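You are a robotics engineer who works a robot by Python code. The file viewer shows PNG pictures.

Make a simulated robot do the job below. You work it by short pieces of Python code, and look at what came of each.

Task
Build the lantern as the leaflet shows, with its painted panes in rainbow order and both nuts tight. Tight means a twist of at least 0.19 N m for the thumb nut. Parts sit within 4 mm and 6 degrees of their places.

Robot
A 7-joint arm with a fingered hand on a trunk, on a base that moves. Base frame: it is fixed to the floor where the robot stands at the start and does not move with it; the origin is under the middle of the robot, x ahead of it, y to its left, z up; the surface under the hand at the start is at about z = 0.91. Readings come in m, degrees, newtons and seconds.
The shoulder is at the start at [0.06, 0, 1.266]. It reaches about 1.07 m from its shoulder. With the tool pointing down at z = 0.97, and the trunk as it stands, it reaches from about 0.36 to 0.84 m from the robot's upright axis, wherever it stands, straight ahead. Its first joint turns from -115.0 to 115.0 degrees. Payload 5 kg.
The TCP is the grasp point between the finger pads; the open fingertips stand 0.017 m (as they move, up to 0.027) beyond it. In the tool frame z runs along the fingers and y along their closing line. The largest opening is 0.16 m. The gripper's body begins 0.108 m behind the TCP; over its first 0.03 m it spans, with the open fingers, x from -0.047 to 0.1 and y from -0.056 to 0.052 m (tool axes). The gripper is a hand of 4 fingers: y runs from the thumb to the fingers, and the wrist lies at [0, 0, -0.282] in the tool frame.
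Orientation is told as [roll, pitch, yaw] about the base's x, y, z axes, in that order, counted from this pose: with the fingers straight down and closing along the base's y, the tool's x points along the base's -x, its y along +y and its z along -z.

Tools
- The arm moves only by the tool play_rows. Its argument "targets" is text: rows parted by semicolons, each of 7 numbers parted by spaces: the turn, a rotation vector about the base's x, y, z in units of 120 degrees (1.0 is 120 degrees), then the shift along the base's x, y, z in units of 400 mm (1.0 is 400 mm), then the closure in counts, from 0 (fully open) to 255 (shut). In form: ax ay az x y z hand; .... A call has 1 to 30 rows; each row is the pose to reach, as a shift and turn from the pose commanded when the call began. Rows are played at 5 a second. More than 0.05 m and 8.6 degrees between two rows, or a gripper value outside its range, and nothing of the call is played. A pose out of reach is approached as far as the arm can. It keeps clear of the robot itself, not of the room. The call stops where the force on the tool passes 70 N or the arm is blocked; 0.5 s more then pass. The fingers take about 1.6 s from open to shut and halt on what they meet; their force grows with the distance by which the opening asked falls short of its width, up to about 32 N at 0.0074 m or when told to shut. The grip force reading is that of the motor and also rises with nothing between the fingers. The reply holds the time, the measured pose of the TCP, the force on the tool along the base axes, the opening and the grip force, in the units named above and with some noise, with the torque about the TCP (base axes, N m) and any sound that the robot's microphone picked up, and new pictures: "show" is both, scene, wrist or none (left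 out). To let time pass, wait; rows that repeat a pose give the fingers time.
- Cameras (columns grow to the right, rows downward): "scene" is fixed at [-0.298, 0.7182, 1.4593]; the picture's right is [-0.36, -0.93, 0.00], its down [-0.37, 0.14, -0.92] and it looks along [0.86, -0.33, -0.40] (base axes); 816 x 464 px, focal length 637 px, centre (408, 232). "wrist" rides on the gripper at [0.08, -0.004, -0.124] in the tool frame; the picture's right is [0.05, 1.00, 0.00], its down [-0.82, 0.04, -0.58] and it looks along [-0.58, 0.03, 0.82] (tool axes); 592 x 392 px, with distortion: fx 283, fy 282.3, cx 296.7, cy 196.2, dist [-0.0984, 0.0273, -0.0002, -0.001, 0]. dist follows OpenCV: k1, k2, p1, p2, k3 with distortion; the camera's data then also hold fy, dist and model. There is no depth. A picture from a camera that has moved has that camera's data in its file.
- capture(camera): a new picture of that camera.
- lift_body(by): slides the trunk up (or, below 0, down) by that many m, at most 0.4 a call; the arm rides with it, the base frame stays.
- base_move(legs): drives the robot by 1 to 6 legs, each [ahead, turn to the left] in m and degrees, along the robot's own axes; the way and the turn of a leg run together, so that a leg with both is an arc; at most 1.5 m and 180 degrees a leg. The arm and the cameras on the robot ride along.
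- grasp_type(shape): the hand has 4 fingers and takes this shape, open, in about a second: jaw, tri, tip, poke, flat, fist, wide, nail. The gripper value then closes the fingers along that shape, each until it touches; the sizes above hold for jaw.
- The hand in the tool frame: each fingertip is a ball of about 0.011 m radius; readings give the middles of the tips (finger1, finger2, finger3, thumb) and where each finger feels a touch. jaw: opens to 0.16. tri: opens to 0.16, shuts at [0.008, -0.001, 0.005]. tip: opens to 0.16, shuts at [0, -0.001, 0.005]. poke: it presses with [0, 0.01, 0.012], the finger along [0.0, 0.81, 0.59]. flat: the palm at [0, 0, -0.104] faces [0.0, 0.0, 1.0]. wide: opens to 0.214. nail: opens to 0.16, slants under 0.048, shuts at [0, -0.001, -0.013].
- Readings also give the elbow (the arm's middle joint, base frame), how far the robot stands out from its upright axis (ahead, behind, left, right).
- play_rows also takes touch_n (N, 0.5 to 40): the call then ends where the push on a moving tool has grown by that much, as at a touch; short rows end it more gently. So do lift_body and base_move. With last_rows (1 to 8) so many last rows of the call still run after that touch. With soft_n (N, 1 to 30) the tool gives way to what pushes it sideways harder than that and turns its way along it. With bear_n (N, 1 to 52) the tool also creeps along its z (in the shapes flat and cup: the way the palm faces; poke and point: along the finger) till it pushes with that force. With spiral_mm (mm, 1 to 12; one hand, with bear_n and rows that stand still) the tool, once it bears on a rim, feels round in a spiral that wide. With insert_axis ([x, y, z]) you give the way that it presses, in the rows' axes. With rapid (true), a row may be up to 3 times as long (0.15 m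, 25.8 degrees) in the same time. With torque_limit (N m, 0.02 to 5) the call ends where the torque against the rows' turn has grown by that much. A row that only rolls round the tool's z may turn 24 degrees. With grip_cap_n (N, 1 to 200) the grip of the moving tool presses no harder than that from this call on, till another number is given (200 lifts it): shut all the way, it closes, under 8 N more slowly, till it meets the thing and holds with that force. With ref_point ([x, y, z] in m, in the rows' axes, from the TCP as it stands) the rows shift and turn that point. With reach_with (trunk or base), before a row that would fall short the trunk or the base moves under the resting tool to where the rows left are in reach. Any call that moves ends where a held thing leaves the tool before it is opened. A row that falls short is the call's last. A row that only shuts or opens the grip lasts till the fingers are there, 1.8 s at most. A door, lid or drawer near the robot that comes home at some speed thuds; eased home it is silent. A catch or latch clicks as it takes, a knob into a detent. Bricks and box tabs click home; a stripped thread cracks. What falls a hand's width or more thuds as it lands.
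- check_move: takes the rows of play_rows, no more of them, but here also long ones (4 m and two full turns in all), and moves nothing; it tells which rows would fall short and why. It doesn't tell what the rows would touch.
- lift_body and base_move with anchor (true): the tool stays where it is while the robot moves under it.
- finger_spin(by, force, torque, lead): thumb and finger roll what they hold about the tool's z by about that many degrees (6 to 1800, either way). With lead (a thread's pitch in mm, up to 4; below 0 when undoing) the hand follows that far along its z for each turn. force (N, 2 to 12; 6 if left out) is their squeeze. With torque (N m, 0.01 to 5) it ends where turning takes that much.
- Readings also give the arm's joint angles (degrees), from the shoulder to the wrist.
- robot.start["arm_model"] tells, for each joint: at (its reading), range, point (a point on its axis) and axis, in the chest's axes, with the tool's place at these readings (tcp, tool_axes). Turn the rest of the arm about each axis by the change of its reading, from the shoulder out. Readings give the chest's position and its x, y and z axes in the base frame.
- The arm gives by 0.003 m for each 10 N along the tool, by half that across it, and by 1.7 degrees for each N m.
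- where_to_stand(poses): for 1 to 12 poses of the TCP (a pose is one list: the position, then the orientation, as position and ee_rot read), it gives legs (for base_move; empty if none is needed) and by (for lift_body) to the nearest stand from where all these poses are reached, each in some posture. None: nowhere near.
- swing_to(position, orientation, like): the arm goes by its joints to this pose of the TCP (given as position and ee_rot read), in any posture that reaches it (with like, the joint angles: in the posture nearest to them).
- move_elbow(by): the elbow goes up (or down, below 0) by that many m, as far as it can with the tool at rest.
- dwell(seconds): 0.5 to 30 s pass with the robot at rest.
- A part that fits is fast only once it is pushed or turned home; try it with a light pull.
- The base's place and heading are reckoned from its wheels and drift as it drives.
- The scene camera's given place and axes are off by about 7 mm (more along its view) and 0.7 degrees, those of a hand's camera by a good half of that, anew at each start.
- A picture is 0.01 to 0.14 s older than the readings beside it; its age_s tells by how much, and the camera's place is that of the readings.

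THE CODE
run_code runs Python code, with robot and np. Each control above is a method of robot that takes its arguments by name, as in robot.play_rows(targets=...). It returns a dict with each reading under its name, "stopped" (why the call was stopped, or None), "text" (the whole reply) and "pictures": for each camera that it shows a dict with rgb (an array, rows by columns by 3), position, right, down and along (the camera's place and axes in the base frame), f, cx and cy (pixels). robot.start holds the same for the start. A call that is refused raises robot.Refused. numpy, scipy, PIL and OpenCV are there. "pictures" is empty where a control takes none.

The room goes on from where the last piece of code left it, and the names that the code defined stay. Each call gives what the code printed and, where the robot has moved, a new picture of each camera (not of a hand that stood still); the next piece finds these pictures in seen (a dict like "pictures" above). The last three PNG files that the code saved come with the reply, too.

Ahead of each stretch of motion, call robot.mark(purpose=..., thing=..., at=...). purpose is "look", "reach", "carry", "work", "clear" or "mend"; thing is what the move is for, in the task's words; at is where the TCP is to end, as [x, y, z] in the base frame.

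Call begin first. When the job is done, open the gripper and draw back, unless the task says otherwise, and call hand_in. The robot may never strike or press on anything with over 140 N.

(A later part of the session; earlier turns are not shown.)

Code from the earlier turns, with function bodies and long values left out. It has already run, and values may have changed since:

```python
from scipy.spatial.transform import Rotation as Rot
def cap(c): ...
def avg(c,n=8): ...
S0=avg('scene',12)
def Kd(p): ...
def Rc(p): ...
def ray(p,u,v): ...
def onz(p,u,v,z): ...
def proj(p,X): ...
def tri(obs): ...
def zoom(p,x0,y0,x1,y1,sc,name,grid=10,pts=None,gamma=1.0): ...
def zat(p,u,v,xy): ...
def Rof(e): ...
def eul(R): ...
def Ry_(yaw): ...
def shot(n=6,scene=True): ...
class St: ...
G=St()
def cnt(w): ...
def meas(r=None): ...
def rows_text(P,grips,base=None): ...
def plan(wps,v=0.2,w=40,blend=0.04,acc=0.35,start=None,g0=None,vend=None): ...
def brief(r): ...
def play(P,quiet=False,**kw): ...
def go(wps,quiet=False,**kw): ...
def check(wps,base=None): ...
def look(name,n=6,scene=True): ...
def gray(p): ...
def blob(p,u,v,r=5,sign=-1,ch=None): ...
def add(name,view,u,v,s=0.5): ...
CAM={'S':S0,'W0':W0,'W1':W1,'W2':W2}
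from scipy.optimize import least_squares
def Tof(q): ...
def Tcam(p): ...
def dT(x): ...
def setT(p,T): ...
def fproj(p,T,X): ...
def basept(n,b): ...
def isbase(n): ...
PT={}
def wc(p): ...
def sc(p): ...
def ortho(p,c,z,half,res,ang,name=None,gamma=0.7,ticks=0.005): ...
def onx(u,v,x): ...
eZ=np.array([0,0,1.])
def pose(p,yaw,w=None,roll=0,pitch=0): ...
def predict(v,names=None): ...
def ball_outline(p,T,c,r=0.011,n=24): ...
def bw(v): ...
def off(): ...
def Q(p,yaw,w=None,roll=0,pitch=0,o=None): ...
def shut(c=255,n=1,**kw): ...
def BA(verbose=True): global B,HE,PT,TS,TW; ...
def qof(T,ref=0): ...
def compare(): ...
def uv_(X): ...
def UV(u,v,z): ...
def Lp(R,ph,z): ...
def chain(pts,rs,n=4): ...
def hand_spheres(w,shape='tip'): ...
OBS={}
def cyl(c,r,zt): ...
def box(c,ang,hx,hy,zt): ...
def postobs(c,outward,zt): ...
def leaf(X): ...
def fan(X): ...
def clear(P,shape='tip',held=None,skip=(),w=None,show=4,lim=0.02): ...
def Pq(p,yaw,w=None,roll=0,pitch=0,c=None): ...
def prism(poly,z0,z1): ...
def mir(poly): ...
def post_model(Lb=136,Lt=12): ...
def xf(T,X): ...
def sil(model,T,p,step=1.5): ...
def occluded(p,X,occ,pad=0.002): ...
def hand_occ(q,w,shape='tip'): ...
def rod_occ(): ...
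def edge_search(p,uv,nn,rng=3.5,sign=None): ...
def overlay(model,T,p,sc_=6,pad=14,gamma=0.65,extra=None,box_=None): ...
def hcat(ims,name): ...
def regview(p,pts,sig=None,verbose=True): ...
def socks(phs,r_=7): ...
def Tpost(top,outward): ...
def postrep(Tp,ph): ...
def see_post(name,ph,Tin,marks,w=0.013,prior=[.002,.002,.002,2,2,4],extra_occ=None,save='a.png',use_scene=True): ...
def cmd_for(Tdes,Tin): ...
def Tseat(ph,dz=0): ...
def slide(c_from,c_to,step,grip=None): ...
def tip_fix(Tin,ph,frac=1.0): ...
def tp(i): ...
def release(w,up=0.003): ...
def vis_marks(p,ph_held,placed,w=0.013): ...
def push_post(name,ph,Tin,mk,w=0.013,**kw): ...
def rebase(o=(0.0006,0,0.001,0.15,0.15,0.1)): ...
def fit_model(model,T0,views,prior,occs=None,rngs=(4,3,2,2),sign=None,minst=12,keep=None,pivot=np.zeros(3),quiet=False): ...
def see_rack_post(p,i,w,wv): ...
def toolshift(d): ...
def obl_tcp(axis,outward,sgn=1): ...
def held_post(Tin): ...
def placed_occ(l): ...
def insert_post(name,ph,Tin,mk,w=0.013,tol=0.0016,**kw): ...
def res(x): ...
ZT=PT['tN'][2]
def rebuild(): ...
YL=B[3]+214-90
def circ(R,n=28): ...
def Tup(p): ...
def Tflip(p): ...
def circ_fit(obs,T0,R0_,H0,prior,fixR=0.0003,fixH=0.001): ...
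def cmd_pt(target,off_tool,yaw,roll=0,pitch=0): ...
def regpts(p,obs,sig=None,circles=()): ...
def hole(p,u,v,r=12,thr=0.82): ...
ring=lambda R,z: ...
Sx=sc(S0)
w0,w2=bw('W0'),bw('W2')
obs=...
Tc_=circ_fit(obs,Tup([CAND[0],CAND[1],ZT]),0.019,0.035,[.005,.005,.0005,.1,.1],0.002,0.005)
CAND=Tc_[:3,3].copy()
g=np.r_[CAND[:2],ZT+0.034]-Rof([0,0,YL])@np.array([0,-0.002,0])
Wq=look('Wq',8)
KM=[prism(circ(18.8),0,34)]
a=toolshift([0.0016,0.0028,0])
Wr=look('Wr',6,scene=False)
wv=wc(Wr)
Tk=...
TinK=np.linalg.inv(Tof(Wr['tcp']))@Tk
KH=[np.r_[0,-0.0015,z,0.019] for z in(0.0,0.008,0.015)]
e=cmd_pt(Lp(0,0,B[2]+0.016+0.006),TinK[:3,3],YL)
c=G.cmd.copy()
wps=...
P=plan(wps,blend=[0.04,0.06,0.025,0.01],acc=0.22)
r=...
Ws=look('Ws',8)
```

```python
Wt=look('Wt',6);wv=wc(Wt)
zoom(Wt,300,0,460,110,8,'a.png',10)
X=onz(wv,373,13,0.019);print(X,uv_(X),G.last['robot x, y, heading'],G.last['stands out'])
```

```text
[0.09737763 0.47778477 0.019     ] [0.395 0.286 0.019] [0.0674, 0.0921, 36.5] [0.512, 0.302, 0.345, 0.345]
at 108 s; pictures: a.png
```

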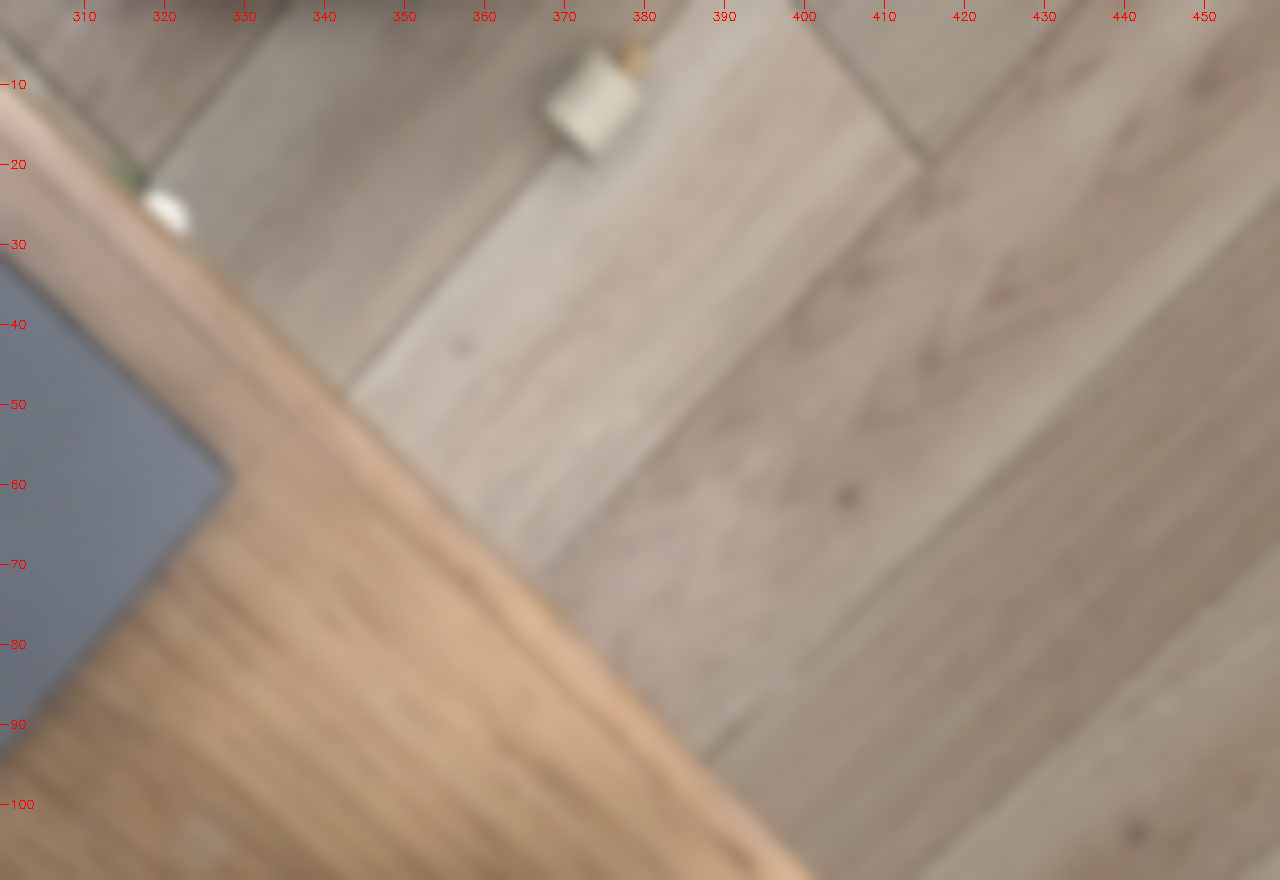

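```python
p2=cap('wrist');print(blob(Wt,373.3,12.5,8,sign=1),blob(p2,373.3,12.5,8,sign=1))
C0=onz(wv,373.4,12.6,0.019);F0=onz(wv,379,6.3,0.019);ax=(F0-C0)/np.linalg.norm(F0-C0);print(C0,np.degrees(np.arctan2(ax[1],ax[0])))
def R_lean(ax,beta,roll=0):
    up=eZ;b=np.cos(np.radians(beta))*up+np.sin(np.radians(beta))*ax;z=-b;x=np.sin(np.radians(beta))*up-np.cos(np.radians(beta))*ax;y=np.cross(z,x)
    R=np.c_[x,y,z];Rr=Rot.from_rotvec(np.radians(roll)*ax).as_matrix()
    if roll and (Rr@y)[2]*roll<0: Rr=Rr.T
    return Rr@R
for beta in(35,45,55):
    R=R_lean(ax,beta);e=eul(R);print(beta,e.round(1),'wrist',(C0-0.282*R[:,2]).round(3))
    print(robot.where_to_stand(poses=[list(C0)+list(e),list(C0+[0,0,0.15])+list(e)])['text'])
print(robot.where_to_stand(poses=[list(C0)+[0,0,-65],list(C0+[0,0,0.15])+[0,0,-65]])['text'])
# outline of the base from earlier pictures
for v,uvs in (('W3',[(100,60),(150,85),(190,73)]),('Wg',[(70,0),(130,33),(190,25)]),('W6',[(62,10),(62,78),(75,92)])):
    for z in(0.15,0.3):
        print(v,z,[ (Rot.from_euler('z',-36.5,degrees=True).apply(onz(bw(v),*a,z)-[0.0674,0.0921,0])[:2].round(2)).tolist() for a in uvs])
```

```text
(np.float64(375.67), np.float64(13.61)) (np.float64(375.67), np.float64(13.62))
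[0.09556048 0.47711972 0.019     ] -156.16825473382403
35 [   0.    35.  -156.2] wrist [-0.052  0.412  0.25 ]
legs: [[-0.075, 0.0]]
by: -0.6
45 [   0.    45.  -156.2] wrist [-0.087  0.397  0.218]
legs: [[-0.075, 0.0]]
by: -0.6
55 [   0.    55.  -156.2] wrist [-0.116  0.384  0.181]
legs: [[0.0, -90.0], [0.075, 0.0], [0.0, 90.0]]
by: -0.7
legs: []
by: -0.5
W3 0.15 [[-0.27, -0.18], [-0.12, -0.3], [0.04, -0.29]]
W3 0.3 [[-0.17, -0.18], [-0.04, -0.28], [0.1, -0.27]]
Wg 0.15 [[-0.21, -0.26], [-0.02, -0.31], [0.16, -0.23]]
Wg 0.3 [[-0.12, -0.24], [0.04, -0.28], [0.2, -0.21]]
W6 0.15 [[-0.1, 0.07], [-0.1, -0.16], [-0.05, -0.2]]
W6 0.3 [[0.0, 0.12], [-0.0, -0.09], [0.04, -0.12]]
at 108 s; pictures: scene, wrist
```

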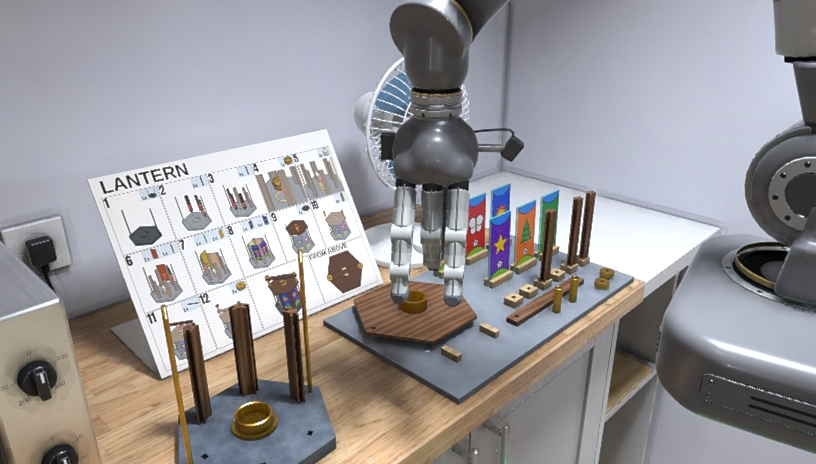

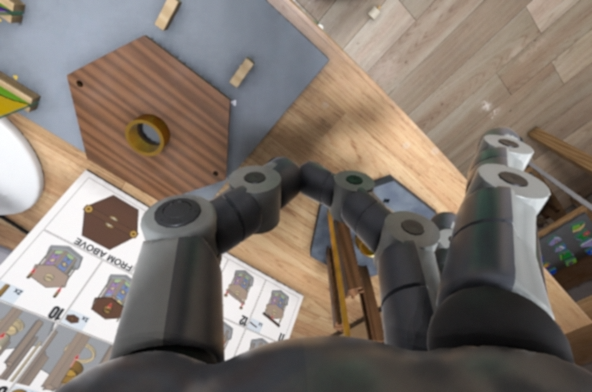

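```python
robot.mark(purpose='mend',thing='candle on the floor',at=[0.096,0.477,0.02])
r=robot.base_move(legs=[[-0.22,0]]);G.last=r;brief(r);print(r['robot x, y, heading'],r['elbow'],r['stands out'])
G.cmd=meas();Wu=look('Wu',4,scene=False)
print(fproj(Wu,Tof(Wu['tcp'])@HE,C0))
```

```text
time 110.4 | position [0.2193, 0.2953, 1.116] | ee_rot [-0.2, 0.2, 61.5] | force [-0.6, -0.3, -0.1] | torque [-0.03, 0.0, -0.03] | grip_width 0.0 | finger_force 12.1 | stop None
    fingertips: [[0.0297, 0.1081, -0.0002], [-0.0005, 0.0078, 0.0058], [-0.0295, 0.0934, 0.0045], [0.0005, -0.0108, 0.0044]]
    joint angles: [10.4, 8.1, 22.3, 126.9, -18.7, 53.4, -114.3]
[-0.0995, -0.0289, 36.4] [0.0217, 0.059, 1.6454] [0.511, 0.302, 0.345, 0.345]
[[343.83279483  64.22076884]]
at 110 s; pictures: scene, wrist
```

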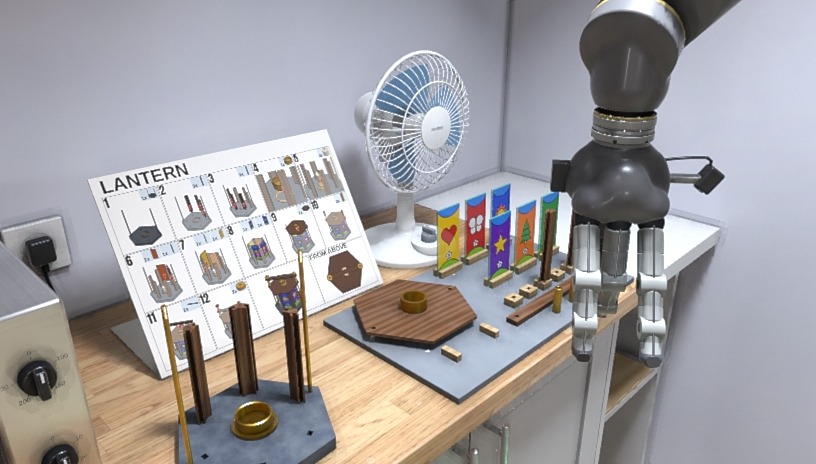

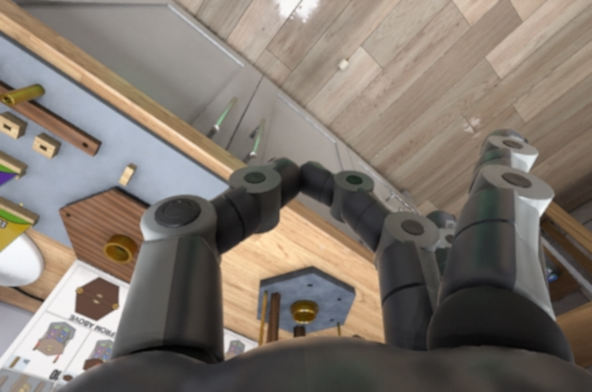

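```python
r=robot.lift_body(by=-0.4);print(r['position'],r['stopped'])
if not r['stopped']:
    r=robot.lift_body(by=-0.24)
G.last=r;brief(r);print(r['trunk travel left (down, up)'],r['chest position'],r['elbow'])
G.cmd=meas();Wv=look('Wv',6,scene=False);uv=fproj(Wv,Tof(Wv['tcp'])@HE,C0)[0];print(uv)
zoom(Wv,uv[0]-50,uv[1]-45,uv[0]+50,uv[1]+45,7,'a.png',10,pts=[uv])
```

```text
[0.2189, 0.297, 0.7168] None
time 119.2 | position [0.2205, 0.2968, 0.4753] | ee_rot [-0.2, 0.3, 61.5] | force [-0.3, -0.6, -0.6] | torque [0.02, -0.01, -0.01] | grip_width 0.0 | finger_force 11.5 | stop None
    fingertips: [[0.0297, 0.1081, -0.0002], [-0.0005, 0.0078, 0.0058], [-0.0295, 0.0934, 0.0045], [0.0005, -0.0108, 0.0044]]
    joint angles: [10.4, 8.3, 22.2, 126.9, -18.7, 53.1, -114.2]
[-0.235, 0.755] [-0.1, -0.029, 0.6288] [0.0249, 0.0582, 1.0045]
[385.7836839  114.70175316]
at 119 s; pictures: scene, wrist, a.png
```

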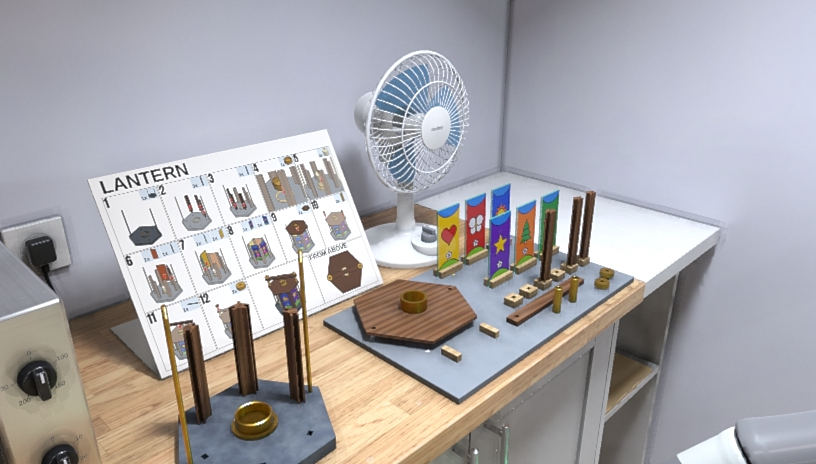

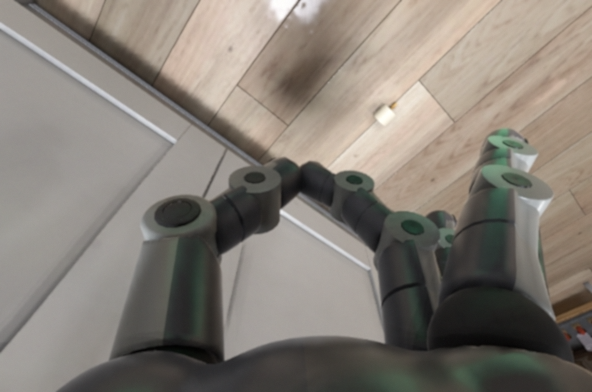

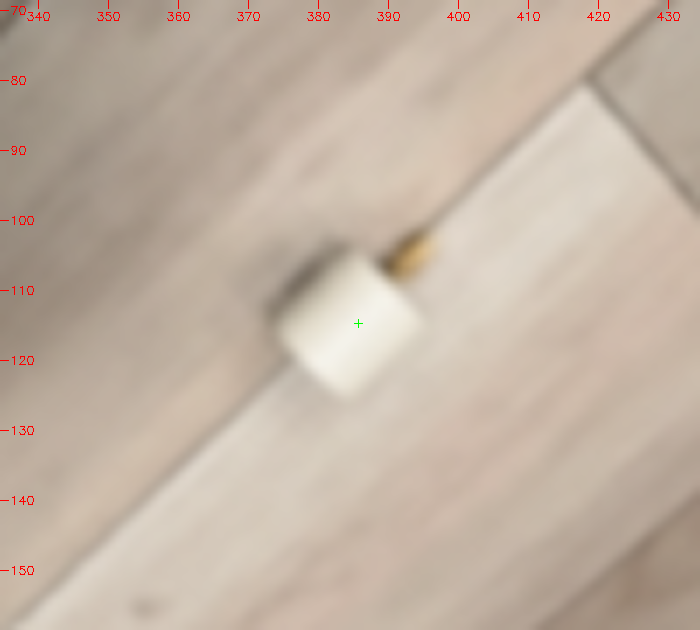

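```python
wv=wc(Wv);C0=onz(wv,384.3,114.8,0.019);F0=onz(wv,393.3,105.3,0.019);ax=(F0-C0)/np.linalg.norm(F0-C0);print(C0,np.degrees(np.arctan2(ax[1],ax[0])))
def R_lean2(ax,beta,roll=0):
    b=np.cos(np.radians(beta))*eZ+np.sin(np.radians(beta))*ax;z=-b;x=-(np.sin(np.radians(beta))*eZ-np.cos(np.radians(beta))*ax);y=np.cross(z,x)
    R=np.c_[x,y,z];Rr=Rot.from_rotvec(np.radians(roll)*ax).as_matrix()
    if roll and (Rr@y)[2]*roll<0: Rr=Rr.T
    return Rr@R
Rg=R_lean2(ax,40,5);eg=eul(Rg);print(eg)
pre=np.r_[C0-0.06*Rg[:,2]+[0,0,0.01],eg]
wps=[list(pre+[0,0,0.12,0,0,0])+[cnt(0.06)],list(pre)+[cnt(0.06)]]
check(wps+[list(np.r_[C0,eg])])
```

```text
[0.09858158 0.47599597 0.019     ] -152.6382459859732
[  6.5154256  -39.81729712  23.1790252 ]
every row is in reach
fingertips at the last pose, as now bent (base frame): [[0.027, 0.562, 0.01], [0.098, 0.484, 0.015], [0.079, 0.57, 0.043], [0.105, 0.467, 0.015]]
at 119 s; pictures: scene, wrist
```

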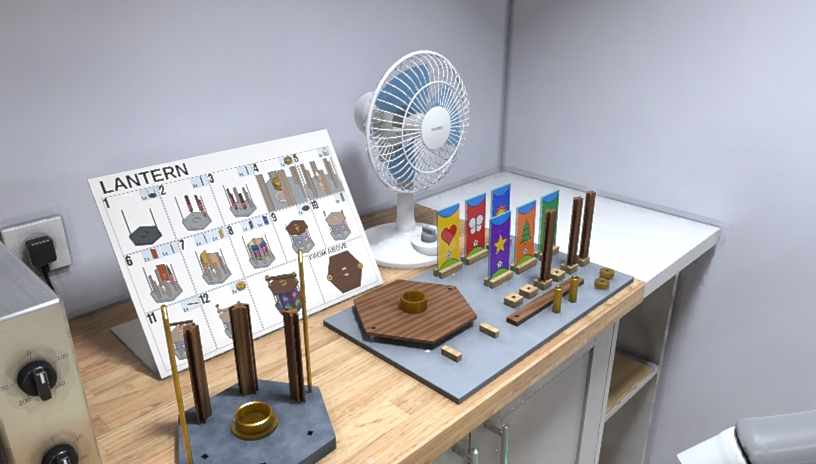

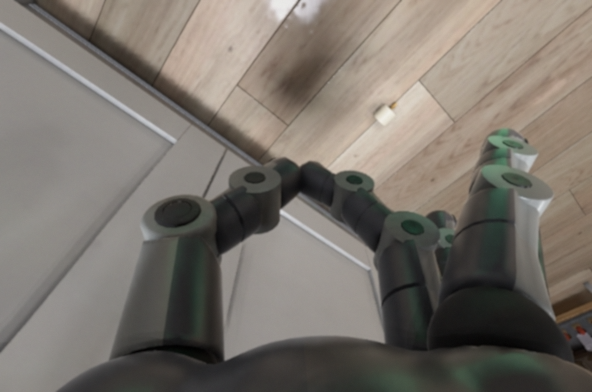

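```python
r=go(wps,blend=0.06,w=30)
Ww=look('Ww',6,scene=False);wv=wc(Ww)
def Tlying(C,ax):
    y=np.cross(ax,eZ);T=np.eye(4);T[:3,:3]=np.c_[np.cross(y,ax),y,ax];T[:3,3]=C-0.017*ax;return T
Tk=fit_model(KM,Tlying(C0,ax),[wv],[.002,.005,.005,6,.3,.01],hand_occ(Ww['tcp'],0.06),rngs=(8,6,4,2),pivot=np.array([0,0,0.017]),minst=6)
print(xf(Tk,np.array([0,0,0.017])).round(4),np.degrees(np.arctan2(Tk[1,2],Tk[0,2])))
hcat([overlay(KM,Tk,wv,7,pad=30,gamma=1)],'a.png')
```

```text
time 123.5 | position [0.0617, 0.4523, 0.0741] | ee_rot [6.6, -40.2, 23.3] | force [0.0, -0.3, 0.9] | torque [-0.02, -0.01, 0.0] | grip_width 0.0594 | finger_force 0.0 | stop None
    fingertips: [[0.0304, 0.122, -0.013], [-0.0003, 0.0397, 0.0061], [-0.0306, 0.1242, -0.0159], [0.0, -0.0425, 0.0042]]
    joint angles: [-92.2, 83.5, -26.8, 115.2, 47.6, -24.9, -23.4]
    joints allow a turn about the tool's z of: [260.0, -80.0]
    meas-cmd [-4.47 -2.41 -0.69  0.08 -0.38  0.12]
fit n,med [(104, 0.25)] sd [0.51 0.18 0.97 0.78 0.3  0.01]
[0.1018 0.4791 0.0161] -154.05535982214138
at 124 s; pictures: scene, wrist, a.png
```

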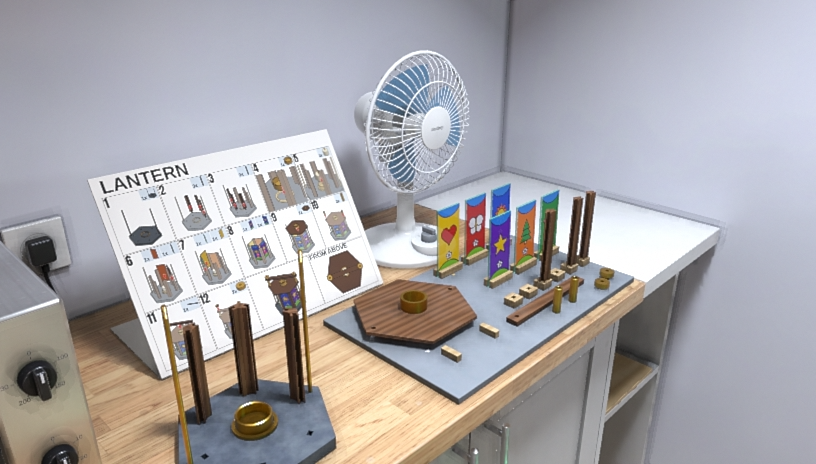

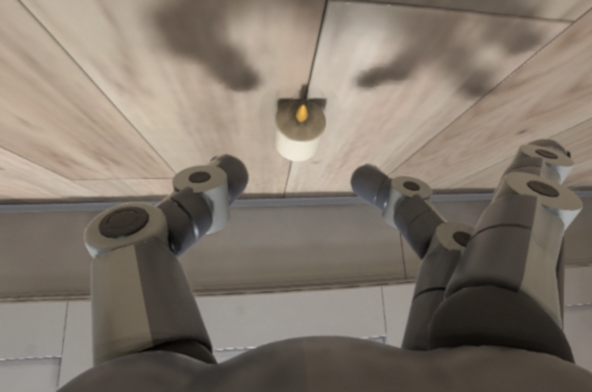

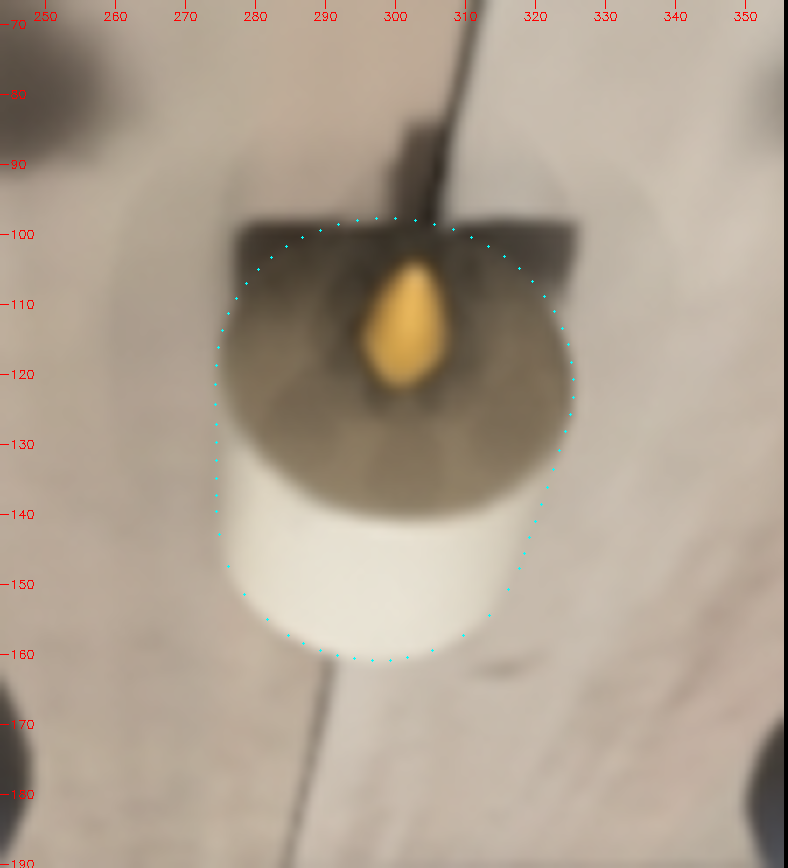

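```python
Cc=np.array([0.100,0.478,0.018]);ax=np.array([np.cos(np.radians(-153.5)),np.sin(np.radians(-153.5)),0]);Rg=R_lean2(ax,40,5);eg=eul(Rg)
G.o=(meas()-G.cmd)*[1,1,1,0,0,0]
e=np.r_[Cc-Rg@np.array([0,-0.001,0.005]),eg]-G.o
a=e+np.r_[-0.012*Rg[:,2]+[0,0,0.003],0,0,0]
r=go([list(a)+[cnt(0.054)]],v=0.08,quiet=True)
r=play(slide(a,e,0.003),touch_n=3)
Wx=look('Wx',6,scene=False);wv=wc(Wx)
Tk=fit_model(KM,Tlying(Cc,ax),[wv],[.003,.005,.005,6,.3,.01],hand_occ(Wx['tcp'],0.054),rngs=(8,6,4,2),pivot=np.array([0,0,0.017]),minst=6)
print('centre in tool',(xf(np.linalg.inv(Tof(Wx['tcp']))@Tk,np.array([0,0,0.017]))*1e3).round(1),xf(Tk,np.array([0,0,0.017])).round(4))
hcat([overlay(KM,Tk,wv,5,pad=40,gamma=1)],'a.png')
```

```text
time 126.3 | position [0.1014, 0.4782, 0.0227] | ee_rot [6.5, -40.0, 22.1] | force [-0.3, 0.8, -0.5] | torque [-0.01, -0.03, 0.02] | grip_width 0.0538 | finger_force 0.1 | stop None
    fingertips: [[0.0301, 0.125, -0.0144], [-0.0007, 0.038, 0.0069], [-0.0298, 0.1221, -0.0122], [-0.0007, -0.0403, 0.0046]]
    joint angles: [-85.7, 91.1, -27.6, 104.7, 45.8, -23.3, -24.1]
    joints allow a turn about the tool's z of: [260.0, -110.0]
    meas-cmd [ 0.1  -1.37  0.11 -0.02 -0.18 -0.22]
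fit n,med [(154, 0.14)] sd [0.17 0.1  0.38 0.43 0.26 0.01]
centre in tool [ 2.5 -0.2  4.6] [0.1022 0.4788 0.0176]
at 126 s; pictures: scene, wrist, a.png
```

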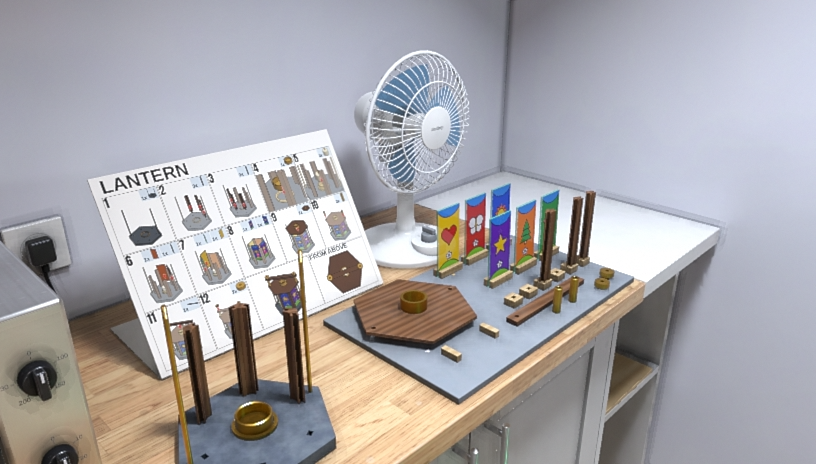

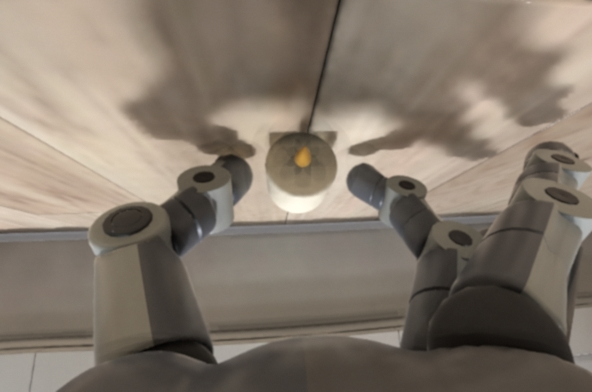

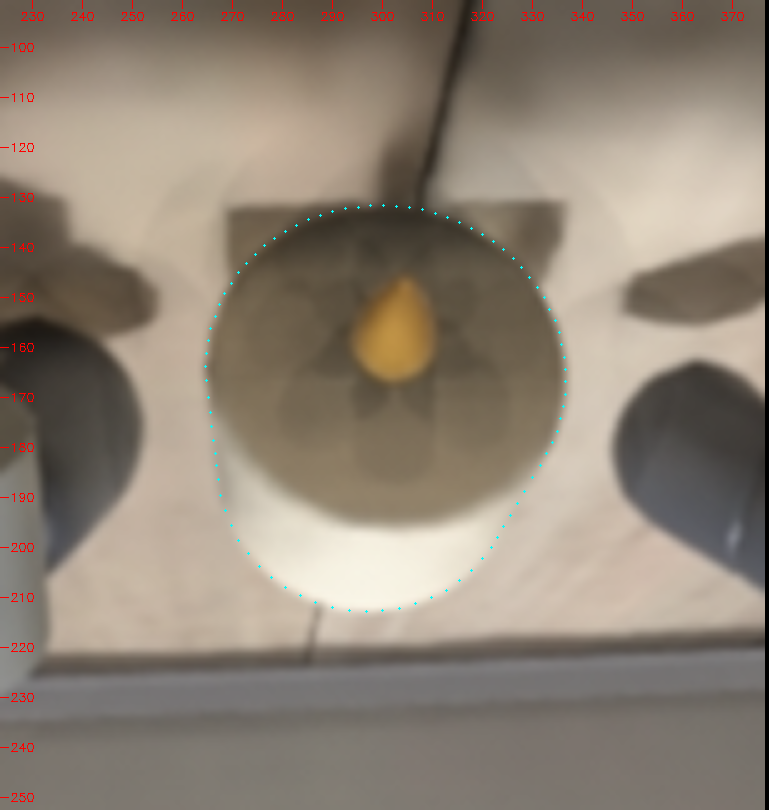

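```python
a=G.cmd+[0,0,-0.0018,0,0,0]
r=play([list(a)+[cnt(0.046)],list(a)+[255]],grip_cap_n=7,quiet=True);print(r['grip_width'],r['finger_force'],r.get('touch'),r['force'])
r=go([list(a+[0,0,0.04,0,0,0])],v=0.04)
Wy=look('Wy',6,scene=False);wv=wc(Wy)
T0_=Tk.copy();T0_[2,3]+=0.04
Tk=fit_model(KM,T0_,[wv],[.003,.003,.003,6,6,.01],hand_occ(Wy['tcp'],0.036),rngs=(8,6,4,2),pivot=np.array([0,0,0.017]),minst=6)
TinK=np.linalg.inv(Tof(Wy['tcp']))@Tk
print('centre in tool',(xf(TinK,np.array([0,0,0.017]))*1e3).round(1),'axis',TinK[:3,2].round(3))
hcat([overlay(KM,Tk,wv,5,pad=40,gamma=1)],'a.png')
```

```text
0.0335 6.8 [None, [0.0001, 0.0151, 0.0051], None, [0.0031, -0.0271, 0.0097]] [0.5, -1.4, 2.6]
time 129.7 | position [0.0991, 0.4783, 0.0608] | ee_rot [6.6, -39.9, 22.0] | force [0.3, 0.1, -0.4] | torque [0.01, 0.0, 0.01] | grip_width 0.0338 | finger_force 3.1 | stop None
    fingertips: [[0.0298, 0.1092, -0.0029], [-0.0001, 0.0238, 0.0065], [-0.03, 0.1077, -0.0036], [-0.0006, -0.0329, 0.0045]]
    touch: [-, [-0.0001, 0.0162, 0.0062], -, [0.0002, -0.0204, 0.0052]]
    joint angles: [-85.6, 85.5, -28.0, 109.9, 43.4, -23.8, -24.1]
    joints allow a turn about the tool's z of: [270.0, -140.0]
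    meas-cmd [-2.2  -1.27  0.01  0.08 -0.08 -0.32]
fit n,med [(140, 0.13)] sd [0.2  0.09 0.48 0.36 0.55 0.01]
centre in tool [ 3.5 -1.7  2. ] axis [ 0.768  0.028 -0.64 ]
at 130 s; pictures: scene, wrist, a.png
```

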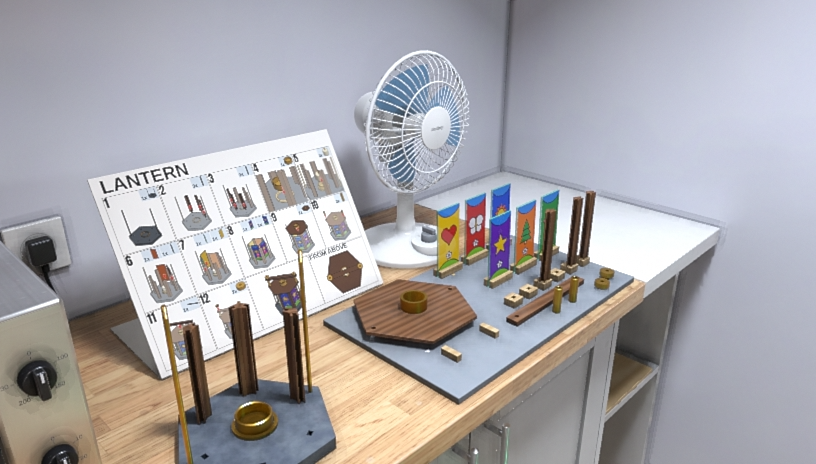

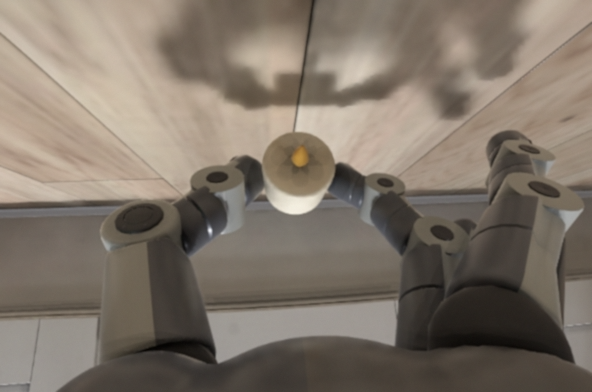

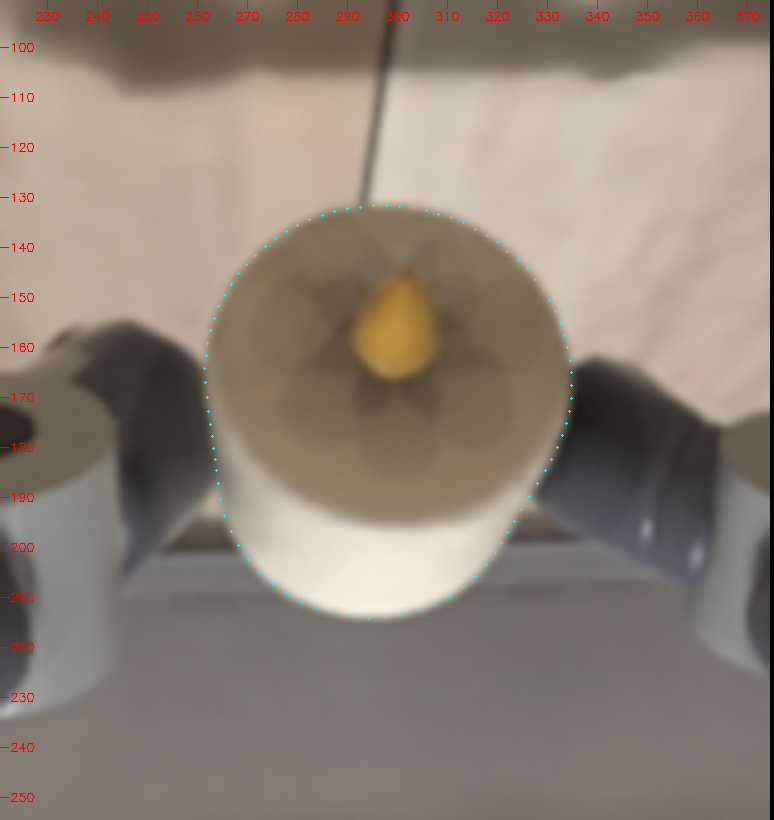

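```python
c=G.cmd.copy()
wps=[list(c+[-0.01,-0.01,0.14,0,0,0]),[0.185,0.30,0.47,0,5,65]]
check(wps)
r=go(wps,blend=0.06,w=25,v=0.15,acc=0.2)
if r['grip_width']>0.03 and not r['stopped']:
    r=robot.lift_body(by=0.4);print(r['position'],r['grip_width'],r['stopped'])
    if r['grip_width']>0.03 and not r['stopped']:
        r=robot.lift_body(by=0.24)
    G.last=r;brief(r);print(r['trunk travel left (down, up)'],r['chest position'],r['elbow'])
    G.cmd=meas()
Wz=look('Wz',6)
```

```text
every row is in reach
fingertips at the last pose, as now bent (base frame): [[0.073, 0.319, 0.476], [0.162, 0.309, 0.464], [0.099, 0.372, 0.471], [0.213, 0.286, 0.466]]
time 134.5 | position [0.1846, 0.2992, 0.4685] | ee_rot [0.0, 4.8, 64.7] | force [0.3, 0.4, -0.6] | torque [0.03, 0.02, -0.03] | grip_width 0.0332 | finger_force 2.6 | stop None
    fingertips: [[0.0303, 0.0978, 0.0025], [-0.0001, 0.0238, 0.0065], [-0.0294, 0.0972, 0.0025], [-0.0006, -0.0329, 0.0045]]
    touch: [-, [-0.0002, 0.0162, 0.0058], -, [-0.0006, -0.0204, 0.0046]]
    joint angles: [2.6, 8.9, 19.3, 127.0, -20.7, 57.7, -113.6]
    joints allow a turn about the tool's z of: [290.0, -60.0]
    meas-cmd [-0.4 -0.8 -1.5  0.  -0.2 -0.3]
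[0.1835, 0.299, 0.8695] 0.0325 None
time 143.3 | position [0.1848, 0.3003, 1.1088] | ee_rot [0.0, 4.8, 64.7] | force [0.1, 0.7, 0.5] | torque [0.01, 0.0, 0.01] | grip_width 0.0325 | finger_force 2.7 | stop None
    fingertips: [[0.0301, 0.1093, -0.004], [-0.0001, 0.0238, 0.0065], [-0.0294, 0.1094, -0.0028], [-0.0006, -0.0329, 0.0045]]
    touch: [-, [0.0003, 0.0158, 0.0063], -, [0.0002, -0.021, 0.0046]]
    joint angles: [1.7, 8.7, 18.2, 126.9, -20.5, 58.1, -113.9]
[-0.875, 0.115] [-0.1, -0.031, 1.2621] [0.0202, 0.0719, 1.638]
at 143 s; pictures: scene, wrist
```

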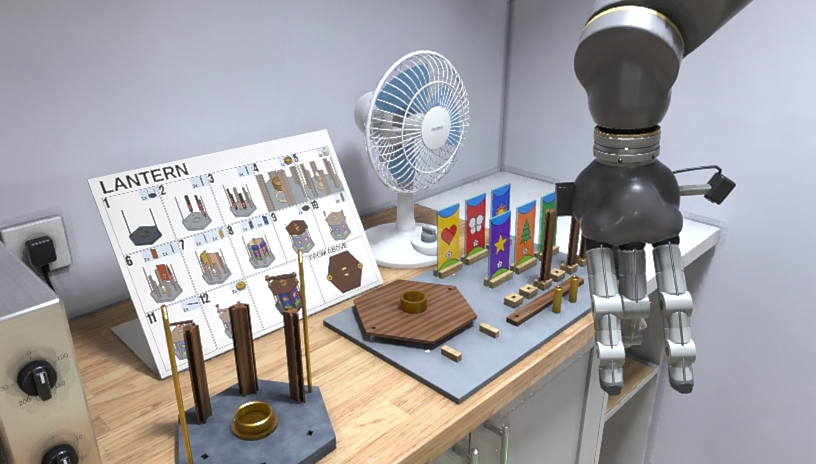

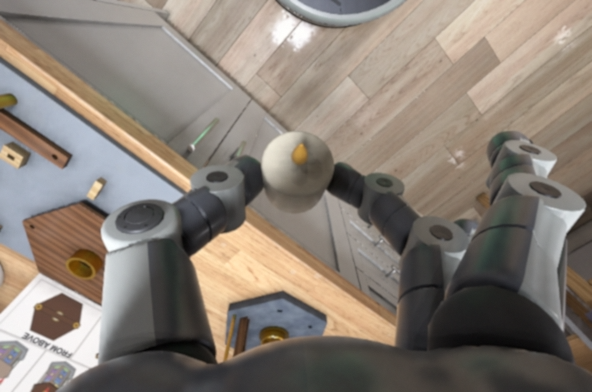

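```python
wv=wc(Wz)
for k in('bhL','lhR','lhL'):
    uv=fproj(Wz,Tcam(wv),PT[k])[0];print(k,uv.round(1),blob(Wz,*uv,5))
Tk=fit_model(KM,Tof(Wz['tcp'])@TinK,[wv],[.002,.002,.002,4,4,.01],hand_occ(Wz['tcp'],0.036),rngs=(4,2,2),pivot=np.array([0,0,0.017]),minst=6)
TinK=np.linalg.inv(Tof(Wz['tcp']))@Tk;print((xf(TinK,np.array([0,0,0.017]))*1e3).round(1),TinK[:3,2].round(3))
def R_upright(axis_tool,yaw):
    f=lambda x:(Rof([x[0],x[1],yaw])@axis_tool)[:2]
    return least_squares(f,[0,45]).x
rp=R_upright(TinK[:3,2],117);print(rp)
G.o=np.zeros(6);OFF=np.zeros(3)
SPOT=UV(0.13,0.513,ZT)
e=cmd_pt(SPOT+[0,0,0.012],TinK[:3,3],117,*rp)
wps=[list(e+[-0.02,-0.01,0.09,0,0,0]),list(e)]
P=plan(wps,blend=0.04,w=25,v=0.12,acc=0.2);clear(P,w=0.036,show=6);check(wps+[list(e-[0,0,0.012,0,0,0])])
```

```text
bhL [ 54.1 155.4] (np.float64(54.28), np.float64(156.56))
lhR [ 31.9 225.4] (np.float64(31.65), np.float64(226.21))
lhL [140.2 287.4] (np.float64(152.5), np.float64(290.88))
fit n,med [(139, 0.14)] sd [0.21 0.11 0.47 0.42 0.62 0.01]
[ 3.2 -2.   3.4] [ 0.769  0.026 -0.638]
[ 2.3544352  50.30155709]
clear(21 rows): ['f3-counter -1.2@20', 'thumb-lid 13.2@20', 'thumb-counter 13.4@20', 'f2-counter 14.7@20']
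every row is in reach
fingertips at the last pose, as now bent (base frame): [[0.319, 0.271, 0.967], [0.39, 0.317, 0.935], [0.302, 0.304, 0.92], [0.44, 0.343, 0.934]]
at 143 s; pictures: scene, wrist
```

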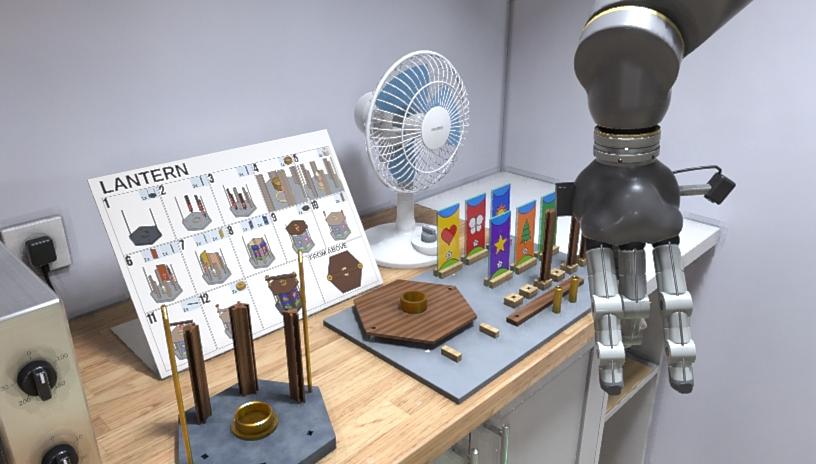

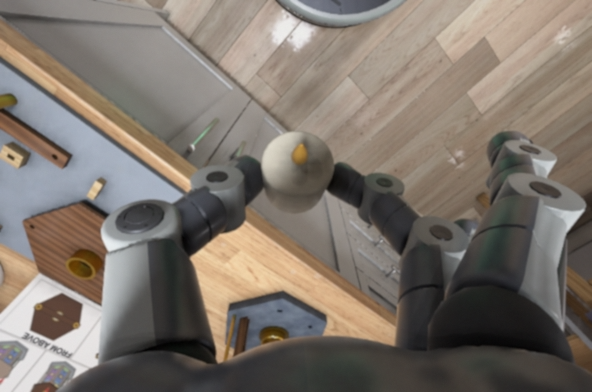

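```python
robot.mark(purpose='mend',thing='stand the candle upright on the tray',at=list(e[:3]-[0,0,0.012]))
r=play(P)
if r['grip_width']>0.03 and not r['stopped']:
    a=G.cmd.copy();r=play(slide(a,a-[0,0,0.017,0,0,0],0.0018),touch_n=1.8)
Wa2=look('Wa2',6)
print('bottom z',xf(Tof(meas()),TinK[:3,3]).round(4),ZT)
zoom(Wa2['S'],400,270,580,420,5,'a.png',20,gamma=0.7)
```

```text
time 147.9 | position [0.4103, 0.3314, 0.949] | ee_rot [2.7, 50.3, 117.5] | force [0.2, 0.5, 0.1] | torque [-0.03, 0.01, -0.02] | grip_width 0.0334 | finger_force 3.2 | stop None
    fingertips: [[0.0301, 0.108, -0.0025], [-0.0001, 0.0238, 0.0065], [-0.0294, 0.1094, -0.0028], [-0.0006, -0.0329, 0.0045]]
    touch: [-, [0.0006, 0.0166, 0.0053], -, [-0.0004, -0.0205, 0.0054]]
    joint angles: [-15.4, 62.7, 4.0, 77.6, -73.9, 92.7, -152.9]
    joints allow a turn about the tool's z of: [360.0, -20.0]
    meas-cmd [ 0.24 -1.78 -0.39  0.35 -0.    0.5 ]
time 149.8 | position [0.4096, 0.3312, 0.9391] | ee_rot [2.7, 50.2, 117.5] | force [0.2, -0.7, 0.4] | torque [0.04, -0.06, 0.02] | grip_width 0.0338 | finger_force 3.8 | stop stopped in row 7: the force on the tool changed by as much as was asked; the commanded pose now lies on the row's line, as far along as the tool got
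    fingertips: [[0.0302, 0.1061, -0.0025], [-0.0001, 0.0238, 0.0065], [-0.0298, 0.1068, -0.0016], [-0.0006, -0.0329, 0.0045]]
    touch: [-, [0.0003, 0.0147, 0.0059], -, [-0.0023, -0.0244, 0.0077]]
    joint angles: [-15.4, 63.5, 4.0, 77.4, -73.9, 92.1, -152.2]
    joints allow a turn about the tool's z of: [360.0, -20.0]
    stopped in row 7: the force on the tool changed by as much as was asked; the commanded pose now lies on the row's line, as far along as the tool got
    meas-cmd [0. 0. 0. 0. 0. 0.]
bottom z [0.4134 0.3278 0.9223] 0.9206239474107025
at 150 s; pictures: scene, wrist, a.png
```

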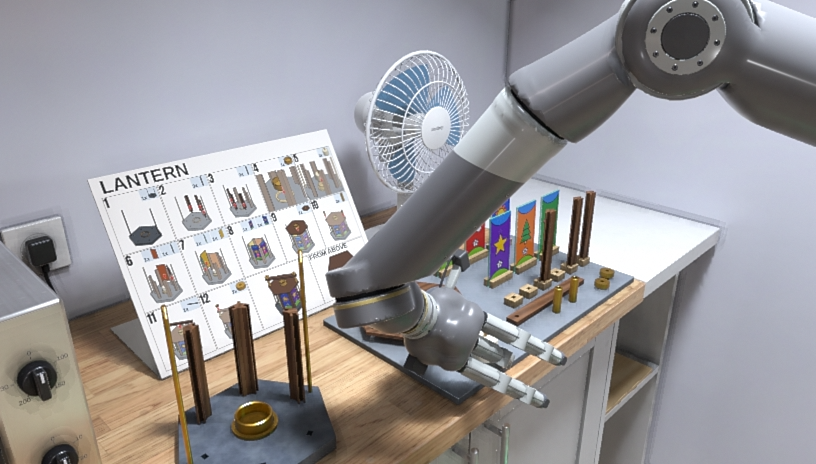

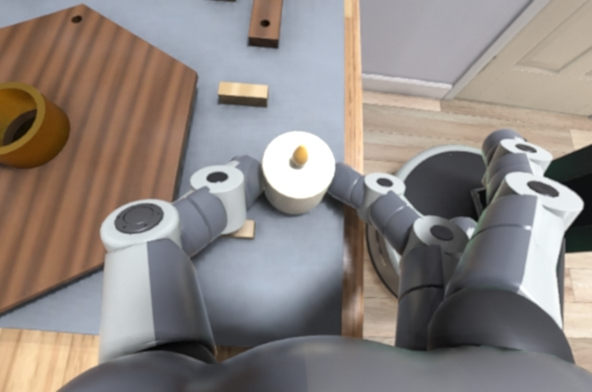

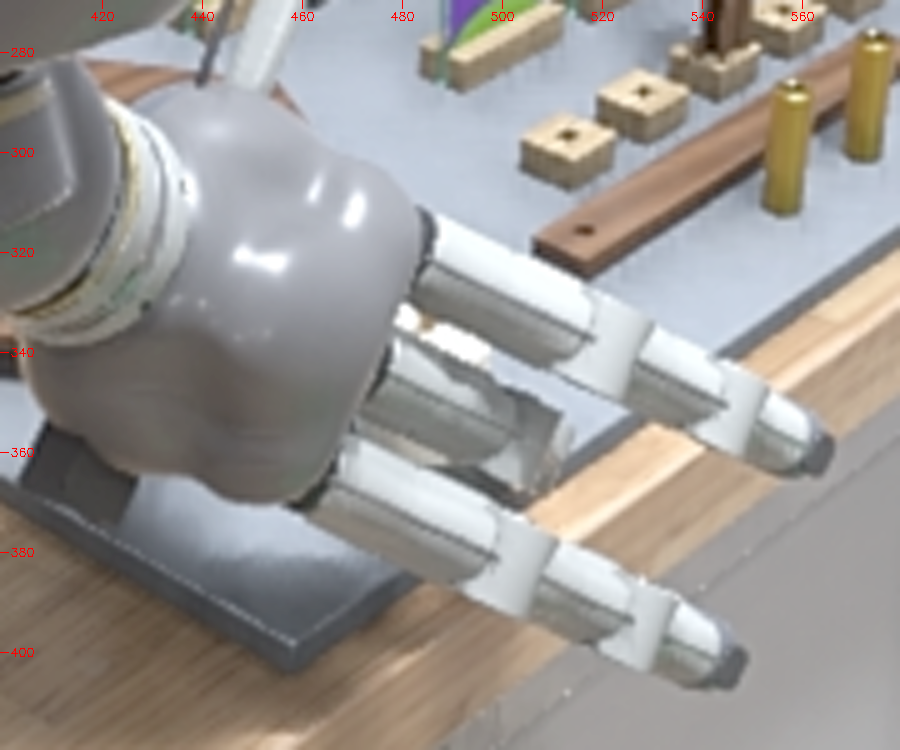

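```python
c=G.cmd.copy()
r=play([list(c)+[cnt(0.058)]],quiet=True)
g=np.r_[SPOT[:2],1.07]
wps=[list(c+[0,0,0.065,0,0,0])+[cnt(0.058)],list(g)+[0,0,YL,cnt(0.056)]]
P=plan(wps,blend=0.03,w=35);clear(P,show=4)
r=play(P,quiet=True)
r=robot.base_move(legs=[[0.215,0]],anchor=True);G.last=r;brief(r);print(r['robot x, y, heading'])
G.cmd=meas();Wb2=look('Wb2',10);CAM['tmp']=Wb2;pr=predict('tmp');del CAM['tmp']
print({k:tuple(v.tolist()) for k,v in pr.items() if k in('bhL','bhR','lhL','lhR','tN','s0','s300','s240','s180','c300','c0','sp1','crumb','lnL','lnR')})
zoom(Wb2,0,0,592,340,2.6,'a.png',20,gamma=0.7,pts=list(pr.values()))
```

```text
clear(15 rows): ['f3-counter -4.1@0', 'thumb-lid 3.9@0', 'thumb-counter 9.5@0', 'f2-counter 11.7@0']
time 159.9 | position [0.4092, 0.3273, 1.0702] | ee_rot [-0.1, 0.4, 61.7] | force [-0.1, 0.3, 0.4] | torque [-0.02, 0.02, -0.01] | grip_width 0.0568 | finger_force 0.1 | stop None
    fingertips: [[0.0298, 0.125, -0.0148], [-0.0007, 0.0391, 0.0073], [-0.0299, 0.1243, -0.0146], [0.0001, -0.0423, 0.0046]]
    joint angles: [21.3, 7.3, 19.8, 135.9, -15.8, 43.8, -124.8]
[0.0631, 0.0944, 36.5]
{'lhR': (129.5, 162.7), 'lhL': (260.3, 242.2), 'bhL': (172.7, 51.3), 'lnR': (200.6, 122.3), 'lnL': (281.9, 180.5), 'tN': (380.8, 141.9), 'crumb': (62.4, 151.7), 's0': (374.8, 275.1), 's180': (431.2, 306.8), 's300': (422.2, 261.8), 's240': (449.7, 280.0), 'c0': (359.4, 266.3), 'c300': (431.1, 245.7)}
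at 160 s; pictures: scene, wrist, a.png
```

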